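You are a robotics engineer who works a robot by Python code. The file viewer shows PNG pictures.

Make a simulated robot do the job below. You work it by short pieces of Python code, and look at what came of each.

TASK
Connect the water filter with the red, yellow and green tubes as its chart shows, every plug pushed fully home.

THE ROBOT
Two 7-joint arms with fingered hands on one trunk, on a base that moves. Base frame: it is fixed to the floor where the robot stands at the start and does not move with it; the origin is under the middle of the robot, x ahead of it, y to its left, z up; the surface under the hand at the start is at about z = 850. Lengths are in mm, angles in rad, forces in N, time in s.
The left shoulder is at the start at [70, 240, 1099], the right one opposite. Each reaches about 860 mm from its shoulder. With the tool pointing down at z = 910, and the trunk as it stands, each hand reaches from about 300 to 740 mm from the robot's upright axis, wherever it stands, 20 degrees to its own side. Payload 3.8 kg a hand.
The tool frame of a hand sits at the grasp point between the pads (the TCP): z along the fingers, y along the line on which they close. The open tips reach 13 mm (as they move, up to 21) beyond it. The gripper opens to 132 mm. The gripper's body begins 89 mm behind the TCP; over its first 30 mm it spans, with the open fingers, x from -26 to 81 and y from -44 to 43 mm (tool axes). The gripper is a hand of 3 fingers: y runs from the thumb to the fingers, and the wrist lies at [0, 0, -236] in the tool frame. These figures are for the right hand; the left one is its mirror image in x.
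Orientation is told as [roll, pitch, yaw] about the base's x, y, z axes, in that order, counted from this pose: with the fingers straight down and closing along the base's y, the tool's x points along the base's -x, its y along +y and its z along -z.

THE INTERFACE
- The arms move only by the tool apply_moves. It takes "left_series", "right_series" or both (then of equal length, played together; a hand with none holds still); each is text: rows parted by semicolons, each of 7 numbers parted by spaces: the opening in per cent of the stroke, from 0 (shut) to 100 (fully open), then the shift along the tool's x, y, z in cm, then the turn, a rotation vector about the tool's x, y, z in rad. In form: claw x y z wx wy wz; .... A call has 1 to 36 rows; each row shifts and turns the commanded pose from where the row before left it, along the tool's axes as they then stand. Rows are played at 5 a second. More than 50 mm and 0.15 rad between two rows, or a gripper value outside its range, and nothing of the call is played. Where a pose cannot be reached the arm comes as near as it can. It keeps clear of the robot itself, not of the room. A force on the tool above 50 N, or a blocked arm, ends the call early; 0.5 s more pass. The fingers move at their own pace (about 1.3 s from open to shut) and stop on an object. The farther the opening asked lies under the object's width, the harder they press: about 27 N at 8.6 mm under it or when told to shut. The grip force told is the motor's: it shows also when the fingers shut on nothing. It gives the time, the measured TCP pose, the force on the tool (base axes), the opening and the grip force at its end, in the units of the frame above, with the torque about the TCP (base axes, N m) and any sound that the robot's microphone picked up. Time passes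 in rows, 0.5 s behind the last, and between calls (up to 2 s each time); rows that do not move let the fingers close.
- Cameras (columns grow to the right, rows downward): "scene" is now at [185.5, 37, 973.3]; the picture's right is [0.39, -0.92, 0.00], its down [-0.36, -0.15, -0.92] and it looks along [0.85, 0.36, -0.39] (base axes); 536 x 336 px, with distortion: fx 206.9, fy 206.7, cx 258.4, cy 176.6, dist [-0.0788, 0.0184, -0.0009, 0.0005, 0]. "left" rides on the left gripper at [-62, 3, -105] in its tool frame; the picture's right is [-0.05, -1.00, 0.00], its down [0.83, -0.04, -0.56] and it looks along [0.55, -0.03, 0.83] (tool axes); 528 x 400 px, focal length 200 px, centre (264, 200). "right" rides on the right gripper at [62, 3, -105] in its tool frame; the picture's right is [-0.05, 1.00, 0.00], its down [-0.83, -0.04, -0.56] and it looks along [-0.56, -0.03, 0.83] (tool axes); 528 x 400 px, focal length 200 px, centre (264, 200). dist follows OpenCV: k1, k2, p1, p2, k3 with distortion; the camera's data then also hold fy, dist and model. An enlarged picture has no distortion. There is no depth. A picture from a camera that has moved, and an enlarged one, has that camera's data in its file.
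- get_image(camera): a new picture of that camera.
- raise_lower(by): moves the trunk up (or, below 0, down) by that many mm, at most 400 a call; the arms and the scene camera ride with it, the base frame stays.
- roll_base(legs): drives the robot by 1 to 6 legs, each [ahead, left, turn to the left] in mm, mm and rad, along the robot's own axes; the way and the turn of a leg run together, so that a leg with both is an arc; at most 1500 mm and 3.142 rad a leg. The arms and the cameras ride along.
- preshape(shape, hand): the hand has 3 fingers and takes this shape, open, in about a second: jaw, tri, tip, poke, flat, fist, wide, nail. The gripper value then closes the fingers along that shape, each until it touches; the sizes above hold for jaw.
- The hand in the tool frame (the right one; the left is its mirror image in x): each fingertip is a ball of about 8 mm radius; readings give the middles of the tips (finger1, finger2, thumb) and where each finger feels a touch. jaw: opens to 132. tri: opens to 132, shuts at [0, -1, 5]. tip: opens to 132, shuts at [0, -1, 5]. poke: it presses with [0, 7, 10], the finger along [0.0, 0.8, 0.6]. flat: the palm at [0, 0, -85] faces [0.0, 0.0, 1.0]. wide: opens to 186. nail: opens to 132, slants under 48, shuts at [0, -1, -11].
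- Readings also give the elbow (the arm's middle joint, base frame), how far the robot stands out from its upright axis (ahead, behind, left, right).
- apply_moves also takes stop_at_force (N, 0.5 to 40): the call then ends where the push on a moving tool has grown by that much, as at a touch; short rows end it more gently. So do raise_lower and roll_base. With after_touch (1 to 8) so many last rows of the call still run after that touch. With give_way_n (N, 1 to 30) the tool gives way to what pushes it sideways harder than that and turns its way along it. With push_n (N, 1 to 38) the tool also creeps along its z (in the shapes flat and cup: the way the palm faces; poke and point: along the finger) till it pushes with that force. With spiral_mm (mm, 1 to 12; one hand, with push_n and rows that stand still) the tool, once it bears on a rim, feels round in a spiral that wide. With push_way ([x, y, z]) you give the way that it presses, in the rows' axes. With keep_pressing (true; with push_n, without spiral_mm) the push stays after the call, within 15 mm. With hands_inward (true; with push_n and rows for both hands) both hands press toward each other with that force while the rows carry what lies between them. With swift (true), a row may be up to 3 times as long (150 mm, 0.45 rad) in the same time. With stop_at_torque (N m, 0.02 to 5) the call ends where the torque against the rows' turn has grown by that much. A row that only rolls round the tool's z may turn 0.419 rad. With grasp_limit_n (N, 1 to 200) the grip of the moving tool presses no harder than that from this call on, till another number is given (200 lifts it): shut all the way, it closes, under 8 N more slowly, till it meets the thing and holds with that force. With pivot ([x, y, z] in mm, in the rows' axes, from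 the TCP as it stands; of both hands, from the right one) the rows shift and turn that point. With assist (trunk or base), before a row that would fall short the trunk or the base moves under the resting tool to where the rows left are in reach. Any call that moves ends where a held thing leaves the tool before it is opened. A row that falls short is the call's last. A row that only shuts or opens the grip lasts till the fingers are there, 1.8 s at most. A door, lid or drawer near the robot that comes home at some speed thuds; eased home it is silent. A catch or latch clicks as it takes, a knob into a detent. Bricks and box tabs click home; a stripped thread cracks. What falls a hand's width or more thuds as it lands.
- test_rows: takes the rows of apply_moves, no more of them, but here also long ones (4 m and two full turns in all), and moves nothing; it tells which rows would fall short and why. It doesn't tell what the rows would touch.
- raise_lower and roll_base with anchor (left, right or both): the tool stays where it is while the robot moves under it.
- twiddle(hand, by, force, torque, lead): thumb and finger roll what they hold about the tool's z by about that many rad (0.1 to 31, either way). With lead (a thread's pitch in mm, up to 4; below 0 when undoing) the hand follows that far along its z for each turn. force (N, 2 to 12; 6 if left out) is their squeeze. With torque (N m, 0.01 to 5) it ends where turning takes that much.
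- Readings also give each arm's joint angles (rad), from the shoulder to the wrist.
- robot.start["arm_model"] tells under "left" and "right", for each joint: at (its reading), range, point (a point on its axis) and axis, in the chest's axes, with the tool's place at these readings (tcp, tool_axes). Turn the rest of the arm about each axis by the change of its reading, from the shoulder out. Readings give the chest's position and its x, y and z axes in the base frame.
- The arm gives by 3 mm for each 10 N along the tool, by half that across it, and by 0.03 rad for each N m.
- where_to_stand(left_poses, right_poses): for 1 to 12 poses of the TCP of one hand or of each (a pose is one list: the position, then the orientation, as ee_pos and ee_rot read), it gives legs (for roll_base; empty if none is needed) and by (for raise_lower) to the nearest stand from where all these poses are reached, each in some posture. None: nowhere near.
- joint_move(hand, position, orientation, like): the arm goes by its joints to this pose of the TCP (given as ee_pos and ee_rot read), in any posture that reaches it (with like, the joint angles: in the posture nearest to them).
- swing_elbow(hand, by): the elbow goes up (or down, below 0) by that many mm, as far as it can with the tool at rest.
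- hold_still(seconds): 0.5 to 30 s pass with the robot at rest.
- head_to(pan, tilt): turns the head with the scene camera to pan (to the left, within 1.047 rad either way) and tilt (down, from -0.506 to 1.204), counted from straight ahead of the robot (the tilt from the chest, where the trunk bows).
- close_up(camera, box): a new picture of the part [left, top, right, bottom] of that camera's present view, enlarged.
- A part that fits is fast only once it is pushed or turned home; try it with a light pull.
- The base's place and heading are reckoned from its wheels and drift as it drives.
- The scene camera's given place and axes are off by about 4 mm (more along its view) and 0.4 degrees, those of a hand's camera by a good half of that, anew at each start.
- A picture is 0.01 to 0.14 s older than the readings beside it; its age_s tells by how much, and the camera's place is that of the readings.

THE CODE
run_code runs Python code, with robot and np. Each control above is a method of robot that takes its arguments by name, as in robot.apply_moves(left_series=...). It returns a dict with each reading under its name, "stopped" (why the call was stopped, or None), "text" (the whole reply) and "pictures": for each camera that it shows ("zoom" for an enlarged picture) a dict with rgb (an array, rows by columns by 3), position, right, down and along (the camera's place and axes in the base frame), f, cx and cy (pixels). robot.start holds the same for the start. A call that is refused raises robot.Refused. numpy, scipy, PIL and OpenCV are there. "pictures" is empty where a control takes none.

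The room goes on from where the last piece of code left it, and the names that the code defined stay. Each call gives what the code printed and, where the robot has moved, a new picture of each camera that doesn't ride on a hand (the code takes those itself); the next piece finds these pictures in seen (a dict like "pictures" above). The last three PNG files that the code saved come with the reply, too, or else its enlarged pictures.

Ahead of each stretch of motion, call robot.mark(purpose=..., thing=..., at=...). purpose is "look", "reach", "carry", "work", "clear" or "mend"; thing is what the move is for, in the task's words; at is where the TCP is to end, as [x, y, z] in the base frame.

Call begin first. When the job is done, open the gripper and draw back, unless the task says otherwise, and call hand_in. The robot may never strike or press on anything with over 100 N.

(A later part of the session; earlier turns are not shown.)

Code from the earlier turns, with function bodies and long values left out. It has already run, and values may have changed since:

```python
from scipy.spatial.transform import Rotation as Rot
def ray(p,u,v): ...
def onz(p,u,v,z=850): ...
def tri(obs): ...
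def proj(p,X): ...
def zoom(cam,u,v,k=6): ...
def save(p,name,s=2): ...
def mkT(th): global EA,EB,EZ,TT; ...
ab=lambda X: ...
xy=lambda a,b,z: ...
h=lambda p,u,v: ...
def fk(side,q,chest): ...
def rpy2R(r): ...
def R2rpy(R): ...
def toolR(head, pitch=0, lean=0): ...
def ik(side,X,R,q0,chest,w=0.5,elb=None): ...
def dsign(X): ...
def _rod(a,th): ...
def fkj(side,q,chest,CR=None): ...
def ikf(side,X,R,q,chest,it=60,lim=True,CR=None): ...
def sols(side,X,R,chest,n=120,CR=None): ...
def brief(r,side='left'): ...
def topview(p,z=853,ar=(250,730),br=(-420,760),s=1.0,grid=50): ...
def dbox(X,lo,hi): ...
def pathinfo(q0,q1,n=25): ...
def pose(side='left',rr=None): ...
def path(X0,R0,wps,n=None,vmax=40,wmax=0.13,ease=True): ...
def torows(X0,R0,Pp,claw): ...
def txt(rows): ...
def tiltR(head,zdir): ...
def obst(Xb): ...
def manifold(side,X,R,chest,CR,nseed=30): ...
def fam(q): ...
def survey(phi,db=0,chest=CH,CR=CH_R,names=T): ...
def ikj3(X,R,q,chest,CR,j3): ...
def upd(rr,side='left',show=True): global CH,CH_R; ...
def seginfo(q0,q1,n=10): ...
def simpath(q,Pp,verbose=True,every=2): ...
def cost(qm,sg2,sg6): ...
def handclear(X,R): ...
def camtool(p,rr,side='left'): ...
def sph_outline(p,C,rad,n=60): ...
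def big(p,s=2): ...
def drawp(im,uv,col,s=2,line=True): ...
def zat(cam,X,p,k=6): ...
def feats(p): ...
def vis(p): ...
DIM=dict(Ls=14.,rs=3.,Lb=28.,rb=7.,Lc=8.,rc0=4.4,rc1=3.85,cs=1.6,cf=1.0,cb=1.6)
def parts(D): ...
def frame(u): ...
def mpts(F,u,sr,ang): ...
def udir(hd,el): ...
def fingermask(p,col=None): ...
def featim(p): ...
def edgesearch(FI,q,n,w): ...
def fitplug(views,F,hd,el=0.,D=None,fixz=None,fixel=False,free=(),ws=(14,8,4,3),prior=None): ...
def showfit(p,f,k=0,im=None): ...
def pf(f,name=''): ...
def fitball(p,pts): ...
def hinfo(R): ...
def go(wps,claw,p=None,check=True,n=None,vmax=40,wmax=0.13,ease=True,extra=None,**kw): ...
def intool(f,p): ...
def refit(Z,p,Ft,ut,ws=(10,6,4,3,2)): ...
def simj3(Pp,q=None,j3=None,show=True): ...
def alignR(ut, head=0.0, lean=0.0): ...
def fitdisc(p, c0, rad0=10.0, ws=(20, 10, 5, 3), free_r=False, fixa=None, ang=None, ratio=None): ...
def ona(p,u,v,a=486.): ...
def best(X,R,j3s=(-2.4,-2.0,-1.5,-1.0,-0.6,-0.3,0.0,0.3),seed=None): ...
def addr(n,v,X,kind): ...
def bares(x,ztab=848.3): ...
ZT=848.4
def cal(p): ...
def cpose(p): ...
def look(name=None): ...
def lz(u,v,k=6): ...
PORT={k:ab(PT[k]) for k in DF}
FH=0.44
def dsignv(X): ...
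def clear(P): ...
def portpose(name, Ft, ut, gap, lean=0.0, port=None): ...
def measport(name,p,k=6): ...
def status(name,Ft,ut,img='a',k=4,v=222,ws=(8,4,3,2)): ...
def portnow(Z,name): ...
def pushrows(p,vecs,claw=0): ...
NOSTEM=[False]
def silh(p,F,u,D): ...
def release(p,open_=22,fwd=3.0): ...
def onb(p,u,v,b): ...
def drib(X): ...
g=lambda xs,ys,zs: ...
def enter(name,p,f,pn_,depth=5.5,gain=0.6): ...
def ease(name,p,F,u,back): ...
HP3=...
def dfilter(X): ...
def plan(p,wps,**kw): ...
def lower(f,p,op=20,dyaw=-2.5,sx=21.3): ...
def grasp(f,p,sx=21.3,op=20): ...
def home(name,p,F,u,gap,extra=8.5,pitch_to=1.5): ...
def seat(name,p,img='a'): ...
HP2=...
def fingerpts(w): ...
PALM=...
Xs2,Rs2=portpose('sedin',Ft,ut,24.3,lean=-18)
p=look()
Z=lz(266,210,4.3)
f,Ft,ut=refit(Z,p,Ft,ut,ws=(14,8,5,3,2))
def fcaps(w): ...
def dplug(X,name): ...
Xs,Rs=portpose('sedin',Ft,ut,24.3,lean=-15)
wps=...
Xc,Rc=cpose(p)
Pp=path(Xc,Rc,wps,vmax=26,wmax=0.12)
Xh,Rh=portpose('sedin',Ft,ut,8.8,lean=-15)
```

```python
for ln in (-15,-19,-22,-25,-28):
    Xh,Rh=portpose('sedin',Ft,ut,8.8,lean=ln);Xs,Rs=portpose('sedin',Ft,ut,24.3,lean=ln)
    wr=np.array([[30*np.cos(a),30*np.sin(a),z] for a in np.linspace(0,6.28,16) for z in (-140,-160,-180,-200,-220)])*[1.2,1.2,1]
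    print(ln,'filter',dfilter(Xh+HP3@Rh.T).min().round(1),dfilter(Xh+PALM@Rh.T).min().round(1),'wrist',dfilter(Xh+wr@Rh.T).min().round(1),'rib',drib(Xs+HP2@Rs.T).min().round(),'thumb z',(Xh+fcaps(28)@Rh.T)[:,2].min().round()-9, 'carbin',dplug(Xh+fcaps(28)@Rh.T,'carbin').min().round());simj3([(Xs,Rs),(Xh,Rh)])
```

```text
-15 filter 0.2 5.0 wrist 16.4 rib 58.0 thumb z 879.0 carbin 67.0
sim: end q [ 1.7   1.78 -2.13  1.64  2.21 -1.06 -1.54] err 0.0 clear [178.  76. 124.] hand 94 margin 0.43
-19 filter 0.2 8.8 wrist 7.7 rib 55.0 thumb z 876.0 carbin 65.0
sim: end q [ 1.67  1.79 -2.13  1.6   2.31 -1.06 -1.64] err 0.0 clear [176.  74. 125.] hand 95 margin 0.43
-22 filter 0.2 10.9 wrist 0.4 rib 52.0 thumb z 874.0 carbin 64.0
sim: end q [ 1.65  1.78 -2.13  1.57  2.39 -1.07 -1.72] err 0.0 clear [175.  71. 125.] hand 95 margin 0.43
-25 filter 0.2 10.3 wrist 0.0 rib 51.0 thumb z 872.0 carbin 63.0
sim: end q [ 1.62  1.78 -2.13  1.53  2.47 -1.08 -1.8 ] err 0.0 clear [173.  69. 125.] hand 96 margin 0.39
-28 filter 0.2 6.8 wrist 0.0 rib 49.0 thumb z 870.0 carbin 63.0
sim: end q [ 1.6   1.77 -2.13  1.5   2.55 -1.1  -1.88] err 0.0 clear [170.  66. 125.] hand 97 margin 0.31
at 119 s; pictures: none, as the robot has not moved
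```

```python
ue=Rot.from_rotvec([0,np.radians(-2.0),0]).apply(ut);print(np.degrees(np.arcsin(-ue[2])))
Xs,Rs=portpose('sedin',Ft,ue,24.3,lean=-17)
wps=[(xy(401,303,920),toolR(-64,-6,-3)),(xy(408,352,926),toolR(-36,-5,-9)),(xy(420,391,910),toolR(-12,-5,-15)),(Xs,Rs)]
q,mc=plan(p,wps,vmax=26,wmax=0.12)
assert mc.min()>50
robot.mark(purpose='carry',thing='red tube, second plug to SEDIMENT IN',at=[float(v) for v in Xs])
r=go(wps,0,p,vmax=26,wmax=0.12)
L,Z,f,Ft,ut=status('sedin',Ft,ut,k=3.5,v=225,ws=(14,8,4,3,2))
pn_=portnow(Z,'sedin');print(hinfo(cpose(L)[1]))
save(L['rgb'],'b',2)
save(zoom('right',290,260,4)['rgb'][::-1,::-1],'c',1)
```

```text
6.2888620938020745
13 rows; rib 34.0 filter [18. 20. 25. 26. 27. 27. 22. 25. 22. 21. 22. 19. 17.]
sim: end q [ 1.69  1.86 -2.13  1.71  2.2  -1.01 -1.56] err 0.0 clear [179.  71.  85.] hand 57 margin 0.28
t 122.3 stop None | pos [435.3 395.4 883.4] rot [0.3, -0.085, -2.958] F [ 0.  -1.  -0.3] T [0.03, 0.0, 0.01] w 4.4 g 4.3
   q [1.7, 1.855, -2.142, 1.714, 2.203, -1.007, -1.552] elb [ 216.  508. 1273.] chest [-13.6, 0.5, 1179.2] tips [[-12.5, 7.1, -10.0], [12.3, 11.8, -11.2], [0.2, -15.7, -12.5]]
    ['left_touch: [[-6.3, 4.5, -8.7], [10.6, 4.8, -10.9], [0.1, -8.4, -10.9]]', "left joints allow a turn about the tool's z of: [1.396, -4.538]"]
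    clear [190.  71. 139.]
 front [455.06 398.96 888.95] hd 0.29 el 0.60 res 0.17 [161]
  in tool: front [21.61 -2.84 -9.68] yaw -3.30 pitch(up) 6.82
  gap body-face 26.13 | tip: past face -11.82, left -3.75, up -3.54 | tool [432.4 395.3 882.4]
  port now [479.93 402.97 892.63] 0.07 84
head -4.84 pitch -4.97 lean(y up) 16.96
at 124 s; pictures: scene, a.png, b.png, c.png
```

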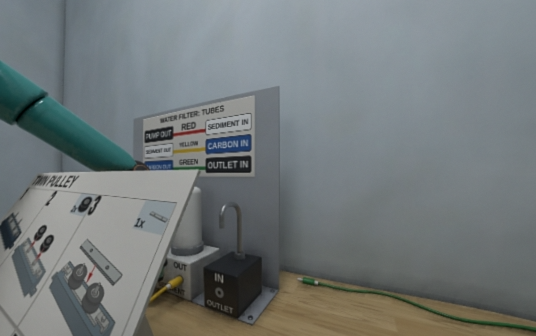

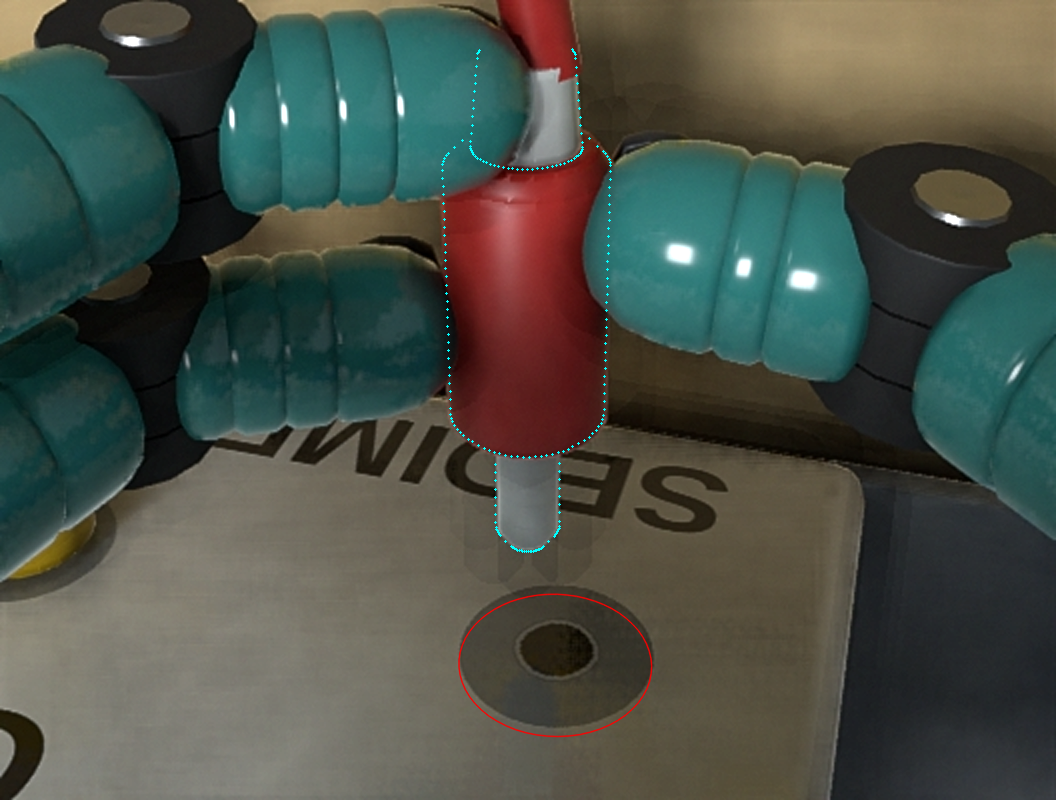

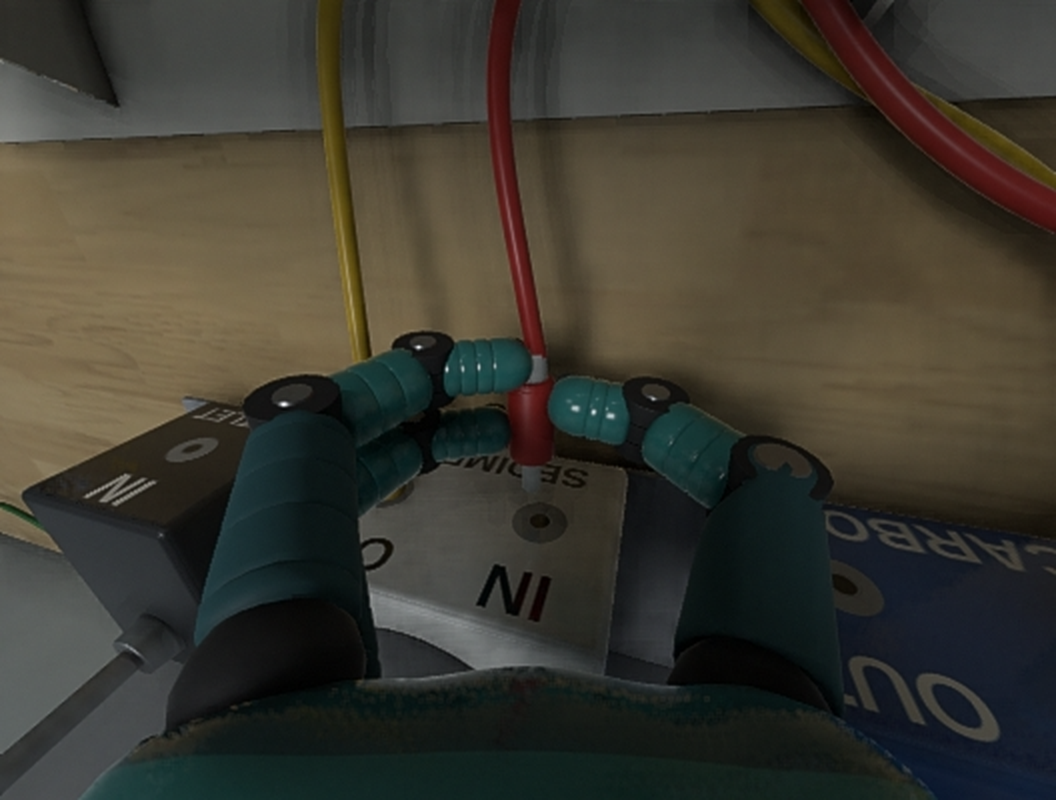

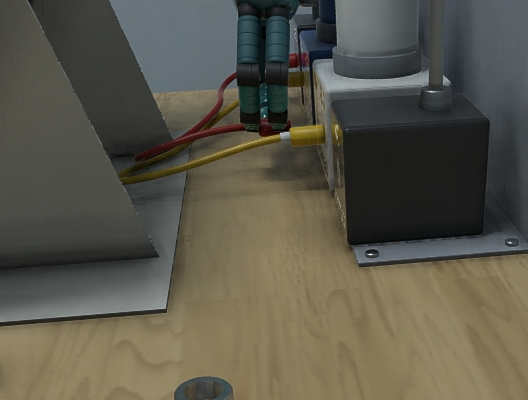

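```python
robot.mark(purpose='work',thing='red plug into SEDIMENT IN',at=[float(v) for v in portpose('sedin',Ft,ut,0,lean=-17,port=pn_)[0]])
p,f,F,u,gap,slip,r=enter('sedin',L,f,pn_,gain=0.5)
print(gap,slip)
if gap<11 and slip<2.5:
    r,p,Z,f,F,u=home('sedin',p,F,u,gap)
    print([l for l in r['text'].split('\n') if 'heard' in l],r['stopped'])
```

```text
enter: stop stopped in row 6 (left hand): the force on the tool changed by as much as was asked; the commanded pose now lies on the row's line, as far along as the tool got F [-2.   0.3 -0.1]
 front [465.78 401.96 887.51] hd -3.03 el -5.10 res 0.21 [99]
  in tool: front [21.51 -2.24 -5.34] yaw -1.40 pitch(up) 1.04
  gap body-face 14.15 | tip: past face 0.07, left -1.76, up -6.39 | tool [443.7 400.  885.2]
14.153975327646947 4.381421025526688
at 126 s; pictures: scene, a.png
```

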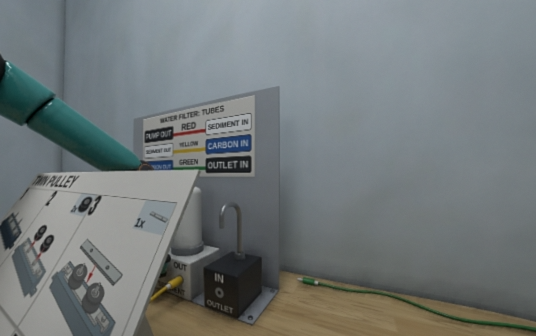

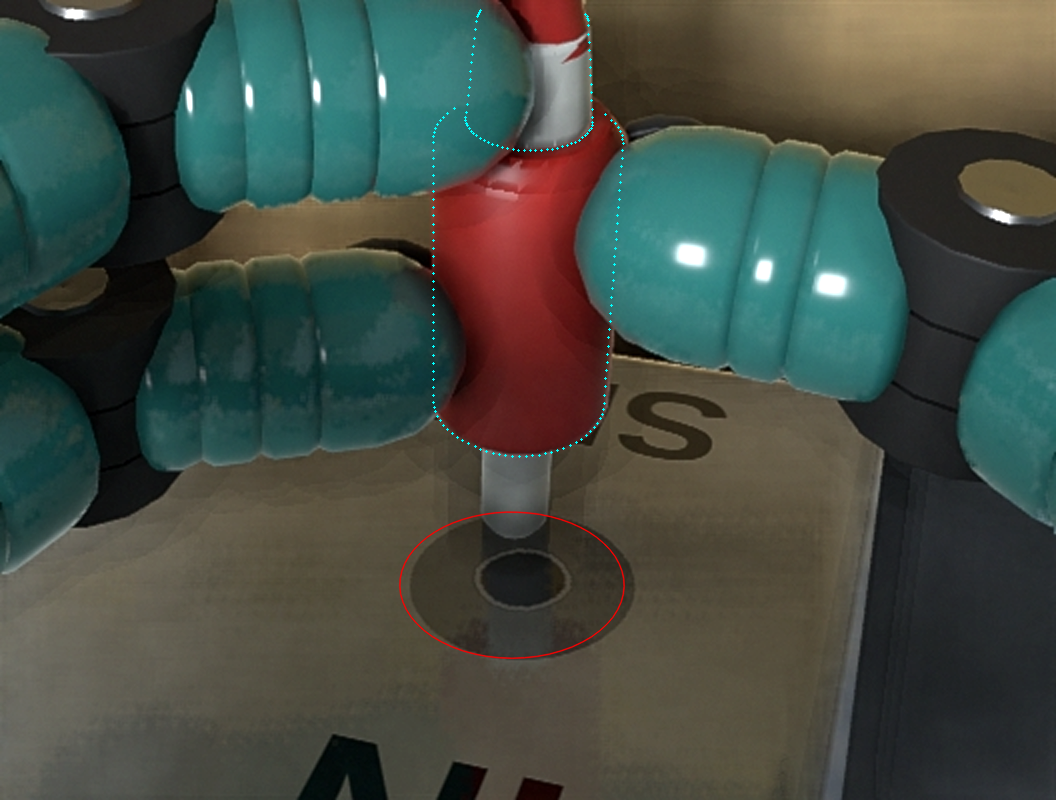

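```python
print(r['left_fingertips'],r['left_touch'],r['left_width'],r['left_finger_force'],r['left_contact_force'])
L,Z,f,Ft,ut=status('sedin',F,u,k=4,v=222,ws=(8,4,3,2))
pn_=portnow(Z,'sedin');print(hinfo(cpose(L)[1]))
pr=zoom('right',290,260,4)
save(pr['rgb'][::-1,::-1],'c',1)
uu,vv=proj(robot.get_image(camera='right')['pictures']['right'],f['F'])
save(zoom('right',uu,vv,8)['rgb'][::-1,::-1],'b',2)
print({k:v for k,v in L.items() if k!='rgb'})
```

```text
[[-12.5, 7.1, -10.0], [11.7, 11.5, -10.7], [-0.4, -13.7, -11.8]] [[-6.1, 2.9, -7.4], [10.0, 4.4, -7.4], [1.4, -7.8, -8.1]] 4.0 6.3 [-2.0, -0.2, -0.1]
 front [465.05 402.04 887.74] hd -3.53 el -7.06 res 0.22 [150]
  in tool: front [20.75 -2.21 -5.5 ] yaw -1.51 pitch(up) -0.98
  gap body-face 14.88 | tip: past face -0.72, left -1.80, up -6.64 | tool [443.7 400.  885.2]
  port now [480.07 403.82 892.39] 0.1 84
head -4.69 pitch -5.68 lean(y up) 17.21
{'position': array([262.602, 521.834, 996.352]), 'right': array([-0.255,  0.923, -0.288]), 'down': array([0.825, 0.363, 0.433]), 'along': array([ 0.504, -0.127, -0.854]), 'f': 200.5, 'cx': 264.0, 'cy': 200.0, 'age_s': 0.046, 'raw': (array([322.429, 502.942, 885.221]), array([[ 0.978,  0.205, -0.038],
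       [ 0.183, -0.933, -0.31 ],
       [-0.099,  0.296, -0.95 ]]))}
at 126 s; pictures: a.png, c.png, b.png
```

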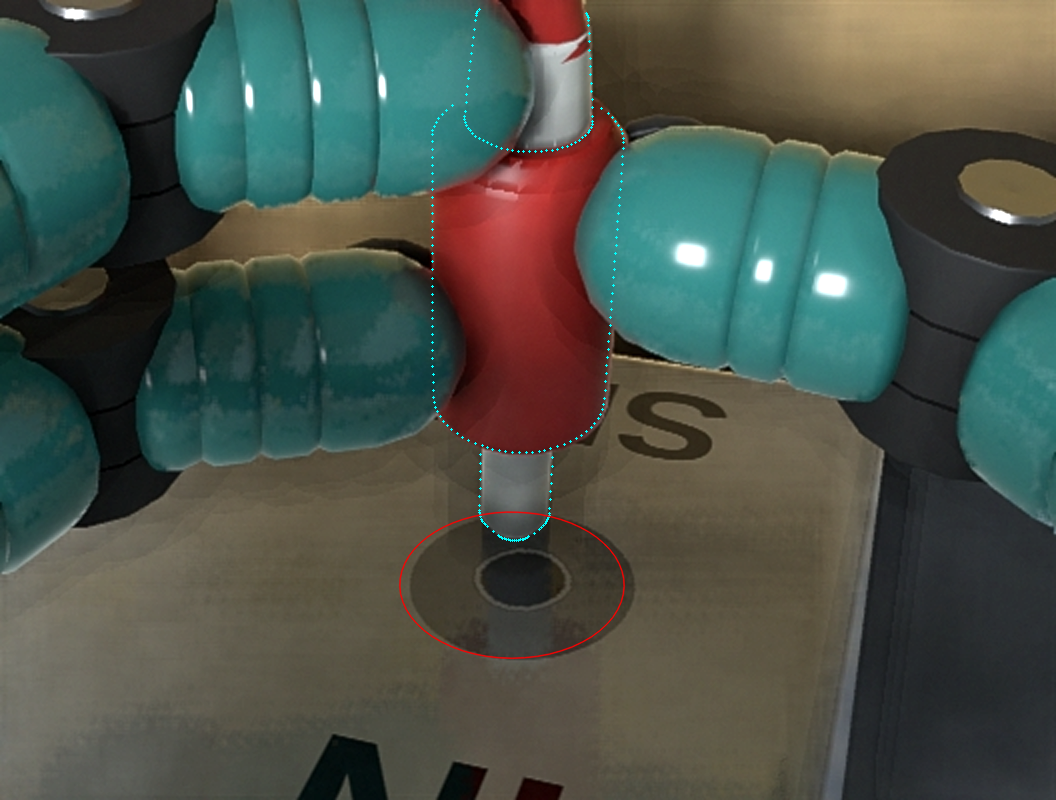

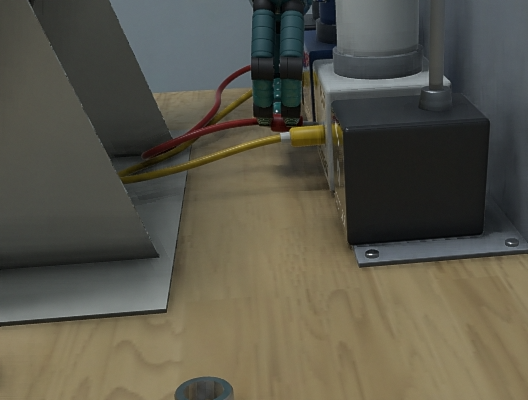

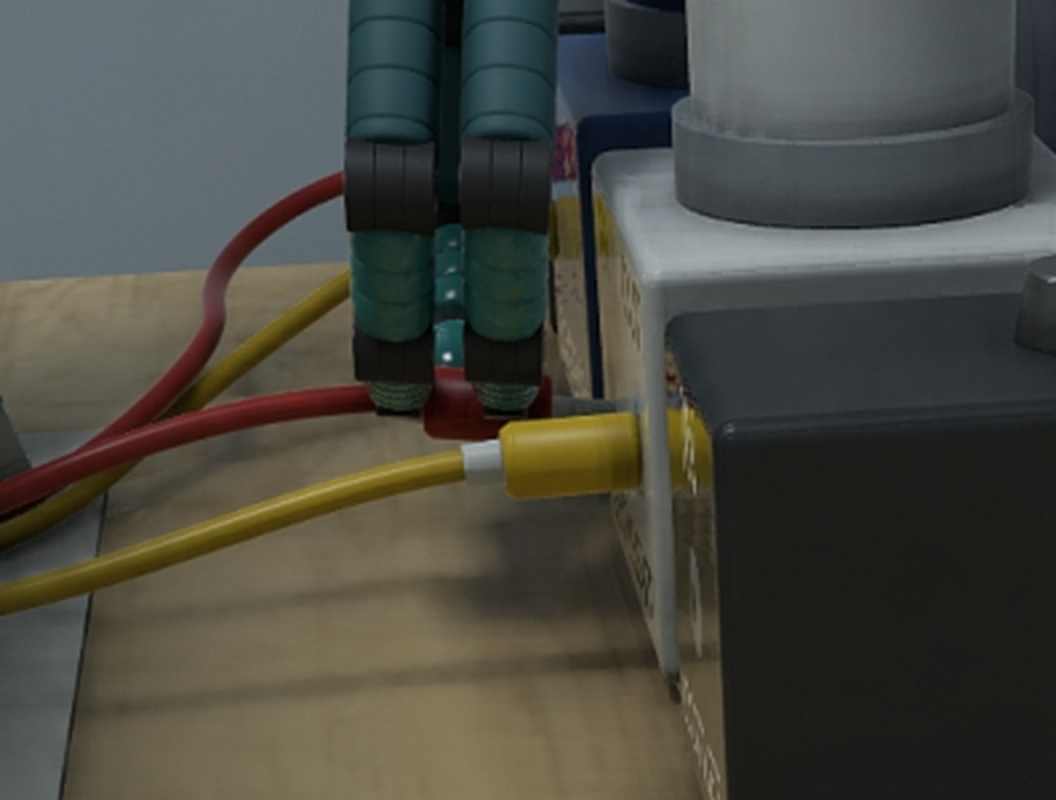

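```python
robot.mark(purpose='mend',thing='red plug into SEDIMENT IN',at=[float(v) for v in portpose('sedin',Ft,ut,16.3,lean=-17,port=pn_)[0]])
PORT['sedin']=pn_
Xc,Rc=cpose(L);n=udir(np.radians(FH),0);tip=f['F']+DIM['Ls']*f['u'];tt=Rc.T@(tip-Xc)
w=np.cross(f['u'],n)*0.9;Pw=xy(*pn_)
Pp=[]
for s,t_ in ((0.0,0.1),(0.35,0.4),(0.75,0.75),(1,1)):
    R=Rot.from_rotvec(w*t_).as_matrix()@Rc;T=tip+s*((Pw-tip)-((Pw-tip)@n)*n)+(((Pw-tip)@n)-2.2)*n
    Pp.append((T-R@tt,R))
rows=torows(Xc,Rc,Pp,0);print(rows.round(3))
r=upd(robot.apply_moves(left_series=txt(rows)))
L,Z,f,Ft,ut=status('sedin',Ft,ut,k=4,v=222,ws=(10,6,4,3,2))
pn_=portnow(Z,'sedin');print(hinfo(cpose(L)[1]))
tip=f['F']+DIM['Ls']*f['u'];print('tip-port',(ab(tip)-pn_).round(2))
```

```text
[[ 0.    -0.125  0.017  0.06   0.     0.012 -0.003]
 [ 0.    -0.003  0.005 -0.11   0.001  0.037 -0.008]
 [ 0.     0.008  0.006 -0.124  0.001  0.043 -0.009]
 [ 0.     0.014  0.007 -0.064  0.001  0.031 -0.007]]
t 126.9 stop None | pos [445.9 400.4 888.7] rot [0.3, 0.017, -2.898] F [ 0.3 -0.9 -0.4] T [0.03, 0.0, 0.03] w 3.5 g 3.7
   q [1.691, 1.916, -2.115, 1.761, 2.166, -0.915, -1.513] elb [ 197.  515. 1278.] chest [-13.9, 0.5, 1179.2] tips [[-12.5, 7.1, -10.0], [11.7, 11.5, -10.7], [0.2, -14.4, -10.7]]
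    ['left_touch: [[-6.0, 3.2, -7.6], [8.6, 4.6, -6.4], [1.6, -7.7, -6.3]]', "left joints allow a turn about the tool's z of: [1.396, -4.363]"]
    clear [201.  66. 124.]
 front [466.29 401.42 892.04] hd -0.41 el -1.94 res 0.27 [149]
  in tool: front [20.99 -2.27 -4.23] yaw -1.78 pitch(up) -2.46
  gap body-face 13.79 | tip: past face 0.50, left -2.50, up -0.84 | tool [445.3 398.5 888.3]
  port now [480.82 402.34 892.46] 0.08 84
head -1.39 pitch 0.93 lean(y up) 17.18
tip-port [-0.23 -1.02 -0.91]
at 127 s; pictures: scene, a.png
```

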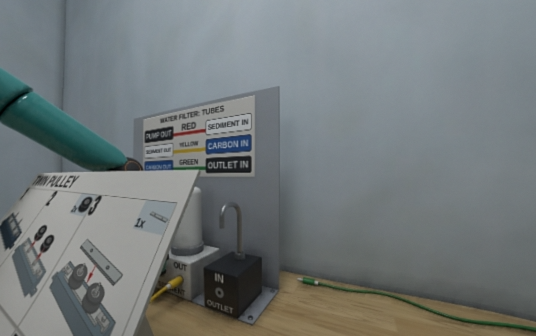

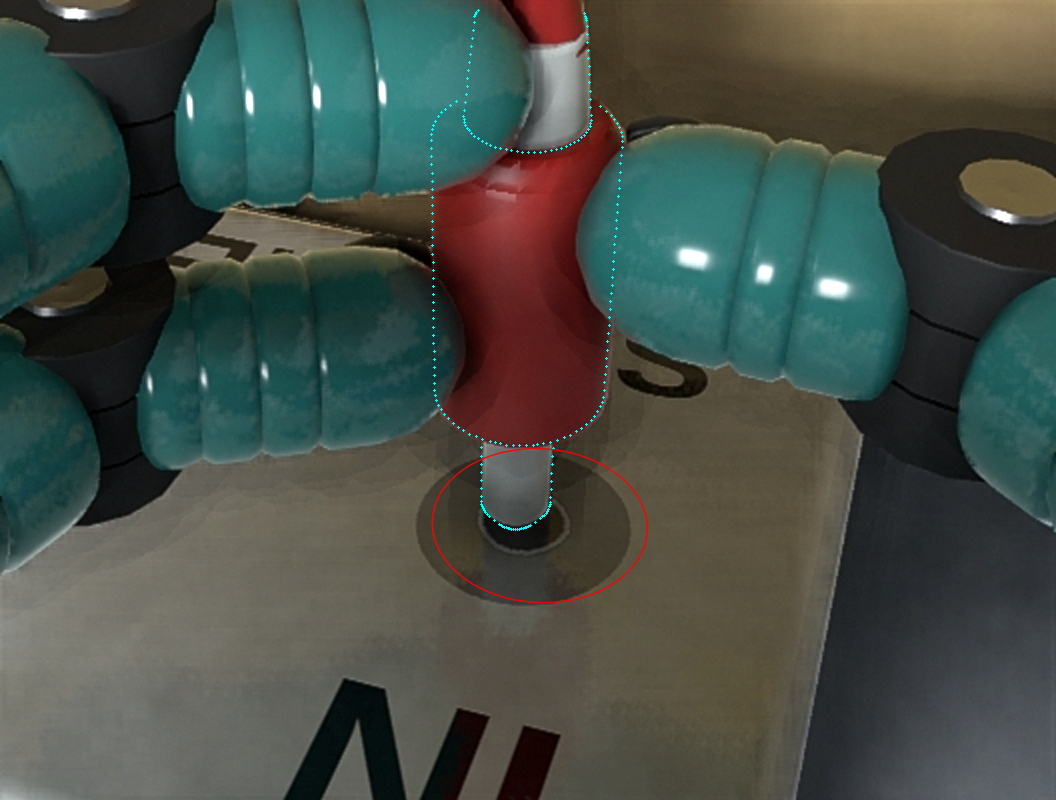

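```python
robot.mark(purpose='work',thing='red plug into SEDIMENT IN',at=[float(v) for v in portpose('sedin',Ft,ut,0,lean=-17,port=pn_)[0]])
PORT['sedin']=pn_
r=upd(robot.apply_moves(left_series=pushrows(L,[(-0.3,0.9,1.3),(1.5,0.1,0.2),(2.2,0,0),(2.4,0,0),(2.0,0,0)]),stop_at_force=5))
NOSTEM[0]=True;p,Z,f,F,u=status('sedin',Ft,ut,ws=(10,6,4,3,2));NOSTEM[0]=False
gap=(xy(*pn_)-f['F'])@udir(np.radians(FH),0);print(gap)
```

```text
t 128.3 stop None | pos [454.3 400.4 889.3] rot [0.297, 0.021, -2.899] F [-3.   0.8  0.6] T [0.02, -0.05, 0.02] w 3.5 g 6.1
   q [1.689, 1.902, -2.108, 1.74, 2.171, -0.918, -1.517] elb [ 199.  512. 1275.] chest [-13.8, 0.5, 1179.2] tips [[-12.5, 7.1, -10.0], [11.7, 11.5, -10.7], [0.2, -14.4, -10.7]]
    ['left_touch: [[-5.9, 3.2, -7.2], [8.8, 4.8, -5.4], [1.8, -8.0, -7.0]]', "left joints allow a turn about the tool's z of: [1.396, -4.538]"]
    clear [199.  70. 130.]
 front [473.57 402.86 892.31] hd 0.60 el 0.81 res 0.20 [98]
  in tool: front [21.64 -2.57 -4.06] yaw -1.97 pitch(up) 0.23
  gap body-face 7.25 | tip: past face 7.05, left 0.61, up 0.05 | tool [451.9 399.7 888.7]
7.2522100028878365
at 128 s; pictures: scene, a.png
```

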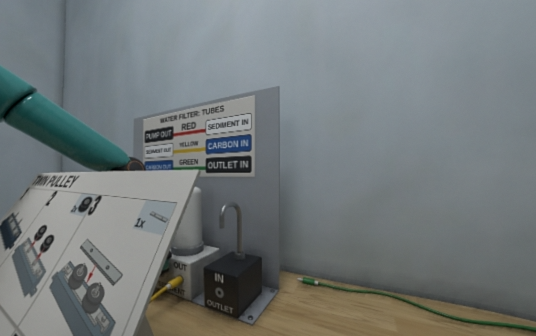

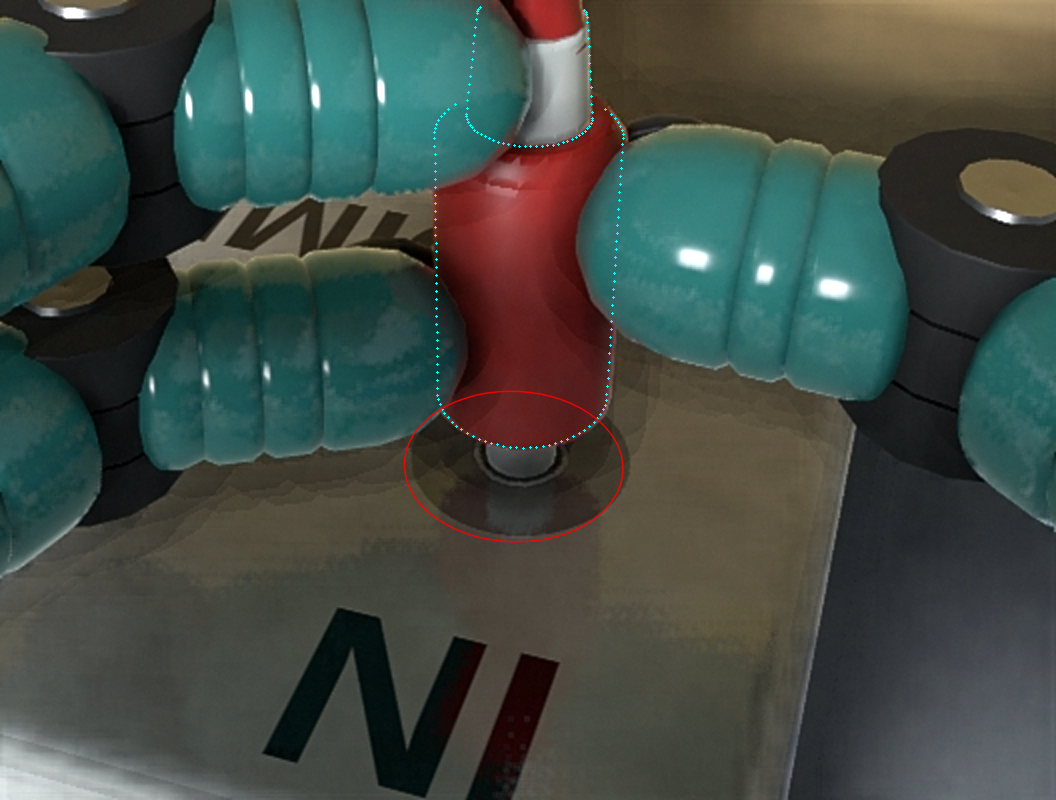

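```python
r,p,Z,f,F,u=home('sedin',p,F,u,gap)
print([l for l in r['text'].split('\n') if 'heard' in l],r['stopped'])
```

```text
t 130.0 stop None | pos [461.6 401.3 891.4] rot [0.297, 0.012, -2.899] F [-17.8  -2.    1.7] T [-0.01, -0.1, 0.1] w 2.6 g 14.7
   q [1.679, 1.868, -2.103, 1.696, 2.203, -0.93, -1.536] elb [ 214.  510. 1276.] chest [-15.7, -0.7, 1179.7] tips [[-12.4, 5.9, -9.9], [11.7, 11.5, -10.7], [0.2, -14.5, -12.5]]
    ['left_touch: [[-7.4, 3.2, -6.7], [10.7, 5.9, -4.1], [1.2, -7.8, -6.1]]', "left joints allow a turn about the tool's z of: [1.396, -4.538]", 'heard: snap']
    clear [194.  74. 139.]
 front [480.93 403.47 892.13] hd -0.42 el 1.11 res 0.17 [94]
  in tool: front [21.36 -2.03 -4.43] yaw -0.87 pitch(up) 0.77
  gap body-face -0.11 | tip: past face 14.41, left 0.92, up -0.05 | tool [459.5 400.8 888.2]
head -1.47 pitch 0.63 lean(y up) 16.89
['heard: snap'] None
at 130 s; pictures: scene, a.png
```

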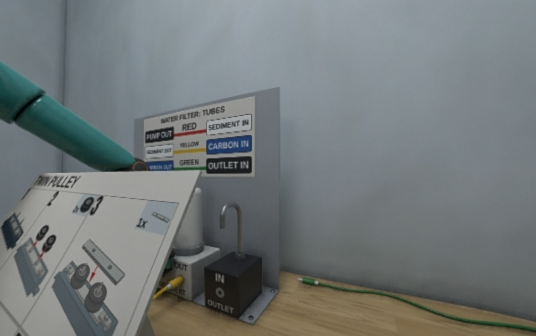

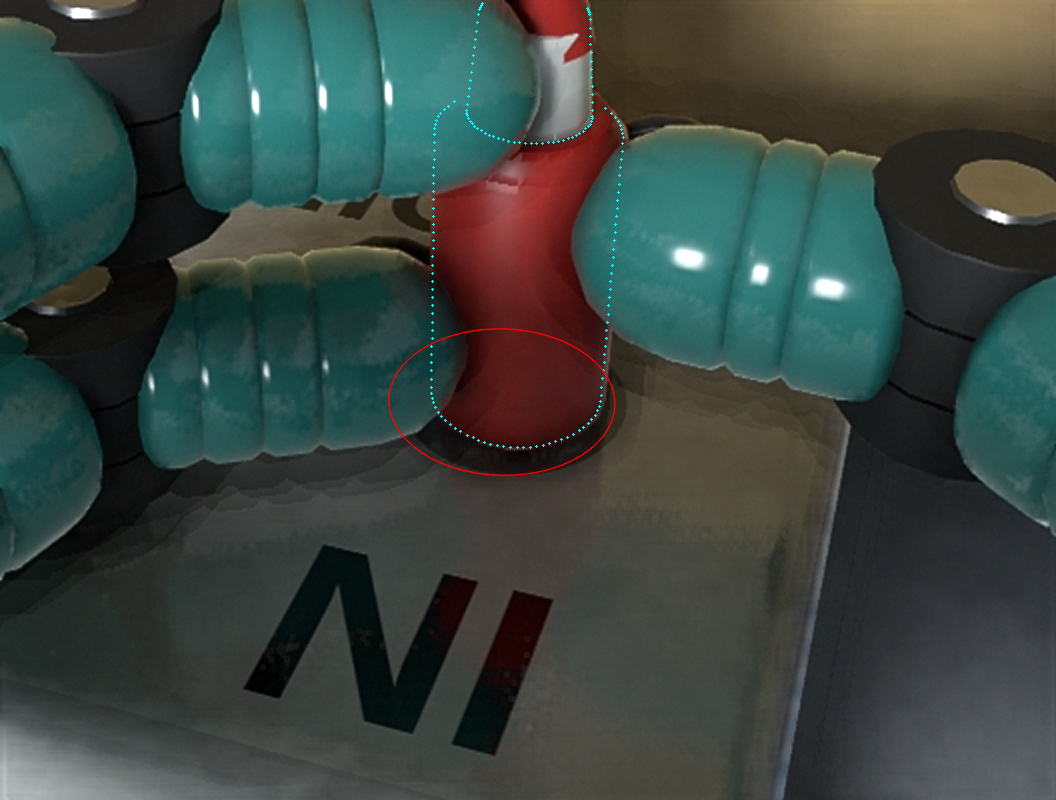

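```python
p,Z,f,F,u=ease('sedin',p,F,u,10)
gap=(xy(*pn_)-f['F'])@udir(np.radians(FH),0);print(gap)
if gap<1.6:
    robot.mark(purpose='clear',thing='red plug in SEDIMENT IN',at=[float(v) for v in cpose(p)[0]+xy(-5,0,2)])
    r=release(p,open_=20,fwd=1.0)
    p=look();seat('sedin',p,'b');print(ab(cpose(p)[0]),r['left_touch'],r['left_contact_force'])
```

```text
pull F [ 0.1 -2.1 -1.8] []
 front [480.6  403.19 893.51] hd -0.70 el 0.17 res 0.22 [92]
  in tool: front [21.44 -2.07 -4.14] yaw -0.90 pitch(up) -0.81
  gap body-face 0.22 | tip: past face 14.09, left 0.56, up 1.09 | tool [459.2 400.5 889.7]
0.21774554630821624
sedin front [480.02 403.68 893.63] hd 1.01 el 1.34 res 0.42 [204]
  disc [480.74 403.33 892.22] res 0.1 64 -> gap -0.60
Traceback (most recent call last):
  File "code93", line 6, in <module>
    p=look();seat('sedin',p,'b');print(ab(cpose(p)[0]),r['left_touch'],r['left_contact_force'])
                                                       ~^^^^^^^^^^^^^^
KeyError: 'left_touch'
at 132 s; pictures: scene, a.png, b.png
```

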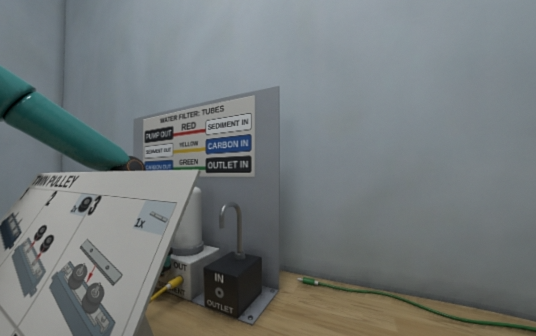

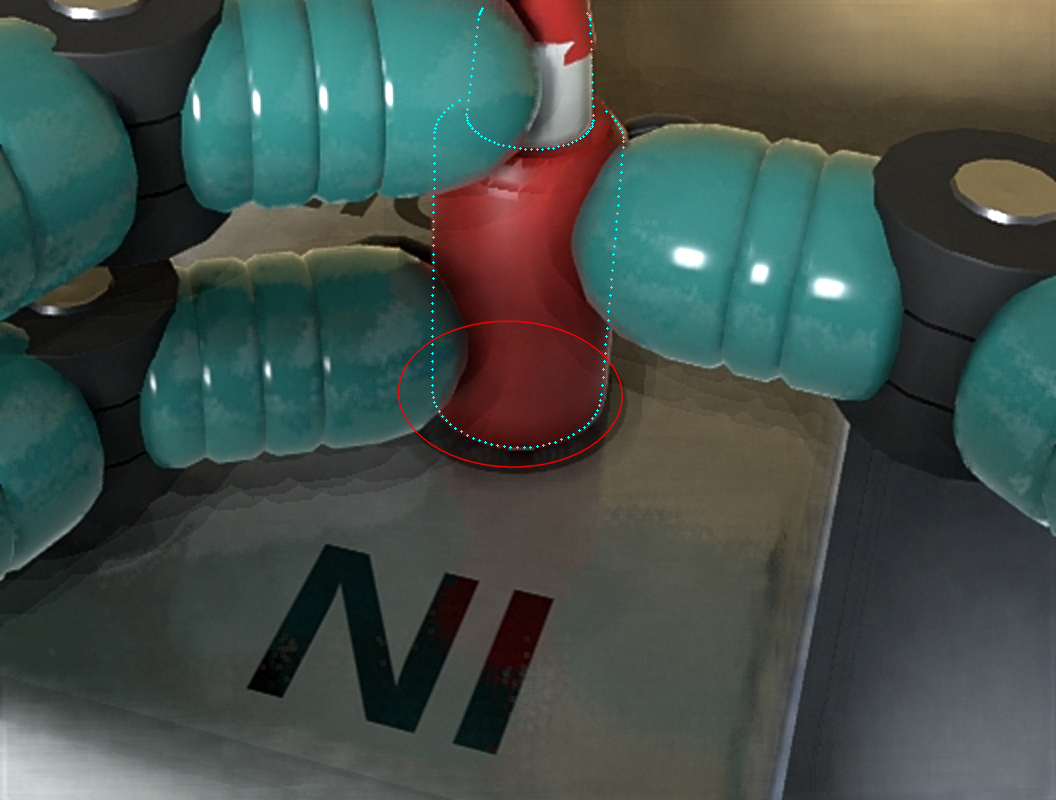

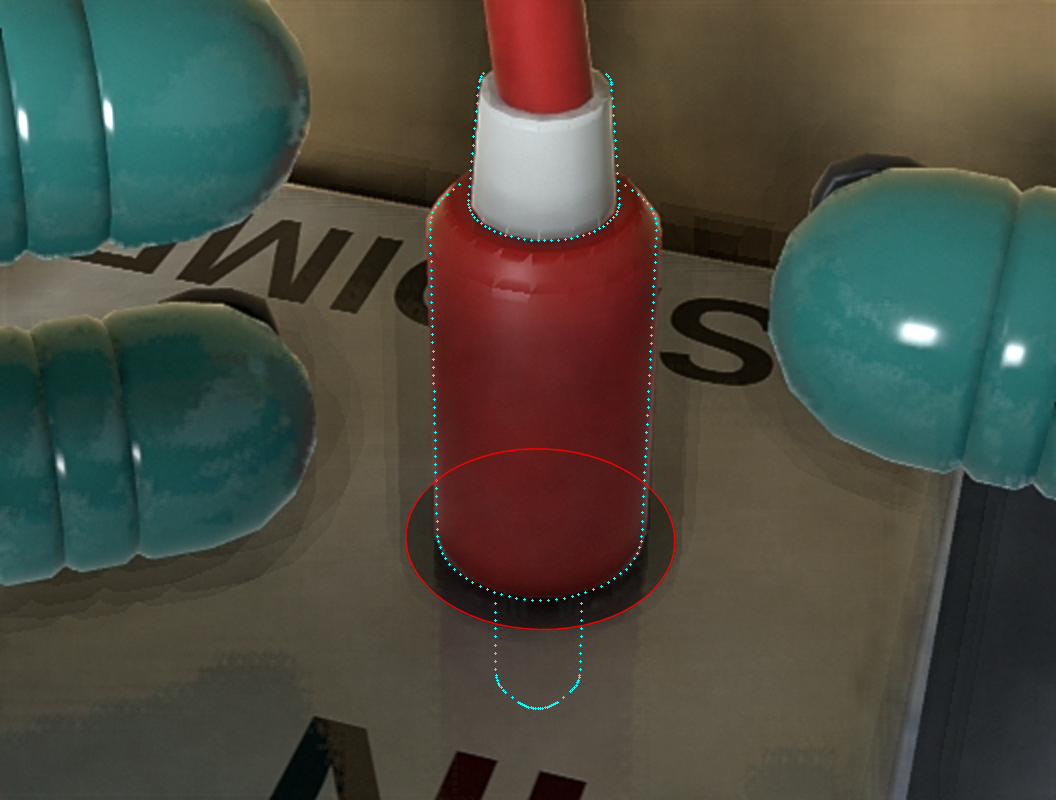

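```python
ps=robot.get_image(camera='scene')['pictures']['scene'];pr=robot.get_image(camera='right')['pictures']['right']
G0=xy(672,100,ZT+7)
us,vs=proj(ps,G0);ur,vr=proj(pr,G0);print(us,vs,ur,vr)
Zs=zoom('scene',us,vs,6);Zr=zoom('right',ur,vr,6)
save(Zs['rgb'],'a',2);save(Zr['rgb'],'b',2);save(pr['rgb'][::-1,::-1],'c',2)
```

```text
322.3948877884528 284.66359371063527 190.32330087450651 238.74761365972827
at 132 s; pictures: a.png, b.png, c.png
```

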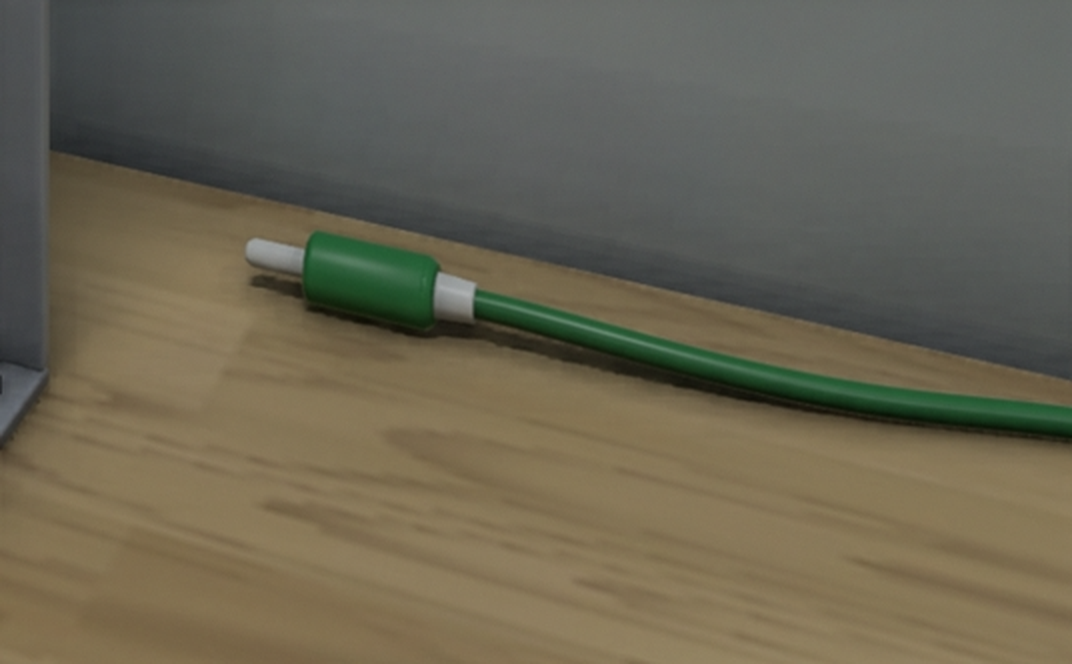

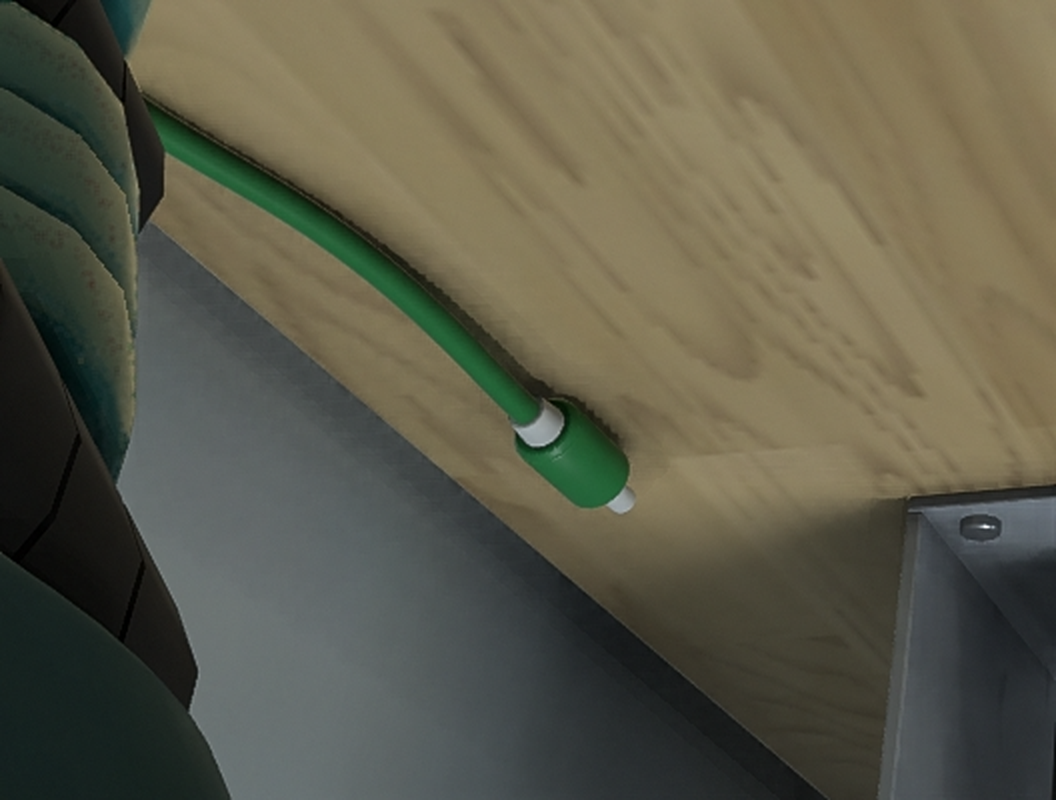

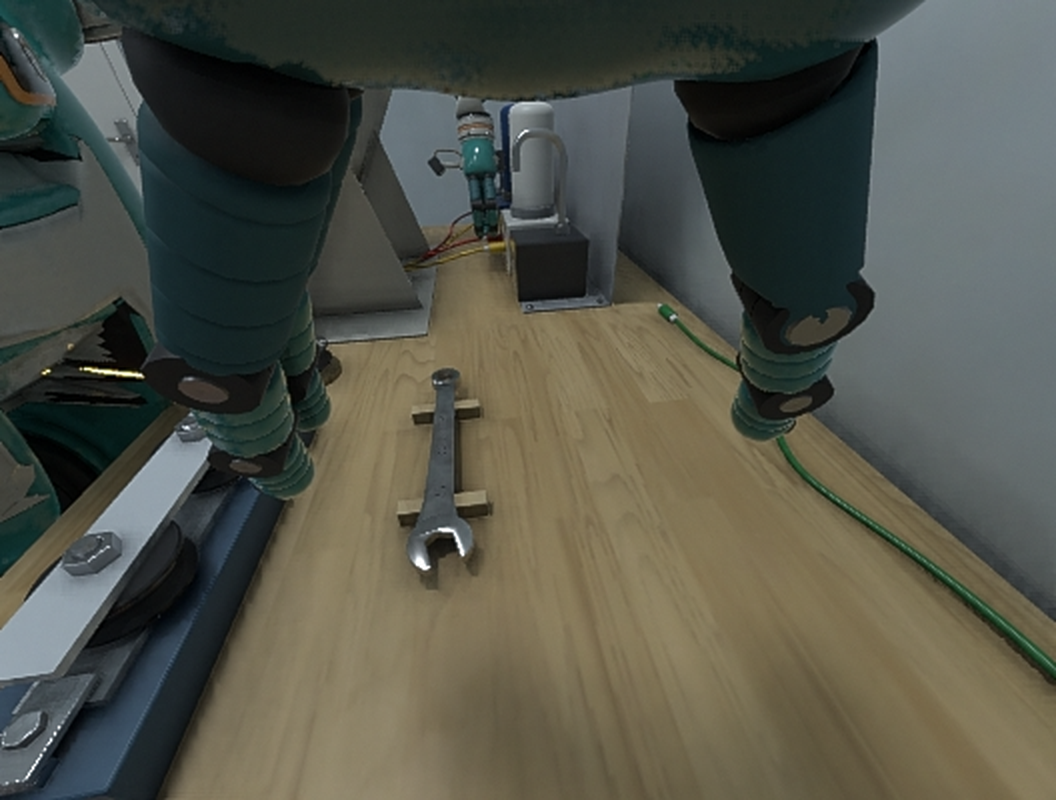

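```python
Xt,e=tri([(Zs,246/2,248/2),(Zr,628/2,510/2)]);print(ab(Xt),e)
Xb,e=tri([(Zs,474/2,301/2),(Zr,528/2,413/2)]);print(ab(Xb),e)
print(ab(onz(Zs,304/2,268/2,ZT+7.2)),ab(onz(Zs,436/2,295/2,ZT+7.2)))
print(ab(onz(Zr,608/2,486/2,ZT+7.2)),ab(onz(Zr,540/2,428/2,ZT+7.2)))
print('table back edge',ab(onz(Zs,100/2,161/2,ZT)),ab(onz(Zs,1000/2,365/2,ZT)),ab(onz(Zr,160/2,230/2,ZT)),ab(onz(Zr,800/2,776/2,ZT)))
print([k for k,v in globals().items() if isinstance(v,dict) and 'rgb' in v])
S0=robot.start['pictures'];print(S0.keys())
save(np.vstack([np.pad(S0[k]['rgb'],((0,0),(0,536-S0[k]['rgb'].shape[1]),(0,0))) for k in S0]),'a',1.5)
save(np.clip(ps['rgb']*1.0,0,255).astype(np.uint8),'b',2)
```

```text
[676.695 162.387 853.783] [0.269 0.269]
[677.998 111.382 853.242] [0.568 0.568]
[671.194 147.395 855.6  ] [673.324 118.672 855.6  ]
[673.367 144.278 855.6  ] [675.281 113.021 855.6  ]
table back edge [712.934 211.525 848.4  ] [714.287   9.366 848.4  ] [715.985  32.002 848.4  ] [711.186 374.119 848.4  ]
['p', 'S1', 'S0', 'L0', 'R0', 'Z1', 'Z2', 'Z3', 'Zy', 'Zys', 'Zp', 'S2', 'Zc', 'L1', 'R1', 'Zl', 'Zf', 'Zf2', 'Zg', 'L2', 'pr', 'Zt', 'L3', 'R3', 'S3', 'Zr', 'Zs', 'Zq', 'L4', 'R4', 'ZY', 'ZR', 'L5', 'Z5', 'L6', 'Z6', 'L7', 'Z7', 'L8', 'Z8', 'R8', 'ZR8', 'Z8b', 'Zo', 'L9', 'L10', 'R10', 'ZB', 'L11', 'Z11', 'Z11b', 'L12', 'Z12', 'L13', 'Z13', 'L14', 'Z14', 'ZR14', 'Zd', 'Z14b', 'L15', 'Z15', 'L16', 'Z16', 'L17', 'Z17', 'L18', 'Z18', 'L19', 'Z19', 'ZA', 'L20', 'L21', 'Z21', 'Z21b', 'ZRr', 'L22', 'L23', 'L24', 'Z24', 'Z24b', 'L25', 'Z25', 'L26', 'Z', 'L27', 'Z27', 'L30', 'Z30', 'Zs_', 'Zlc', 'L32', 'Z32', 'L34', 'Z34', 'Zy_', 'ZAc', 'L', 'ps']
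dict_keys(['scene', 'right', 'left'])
at 132 s; pictures: a.png, b.png
```

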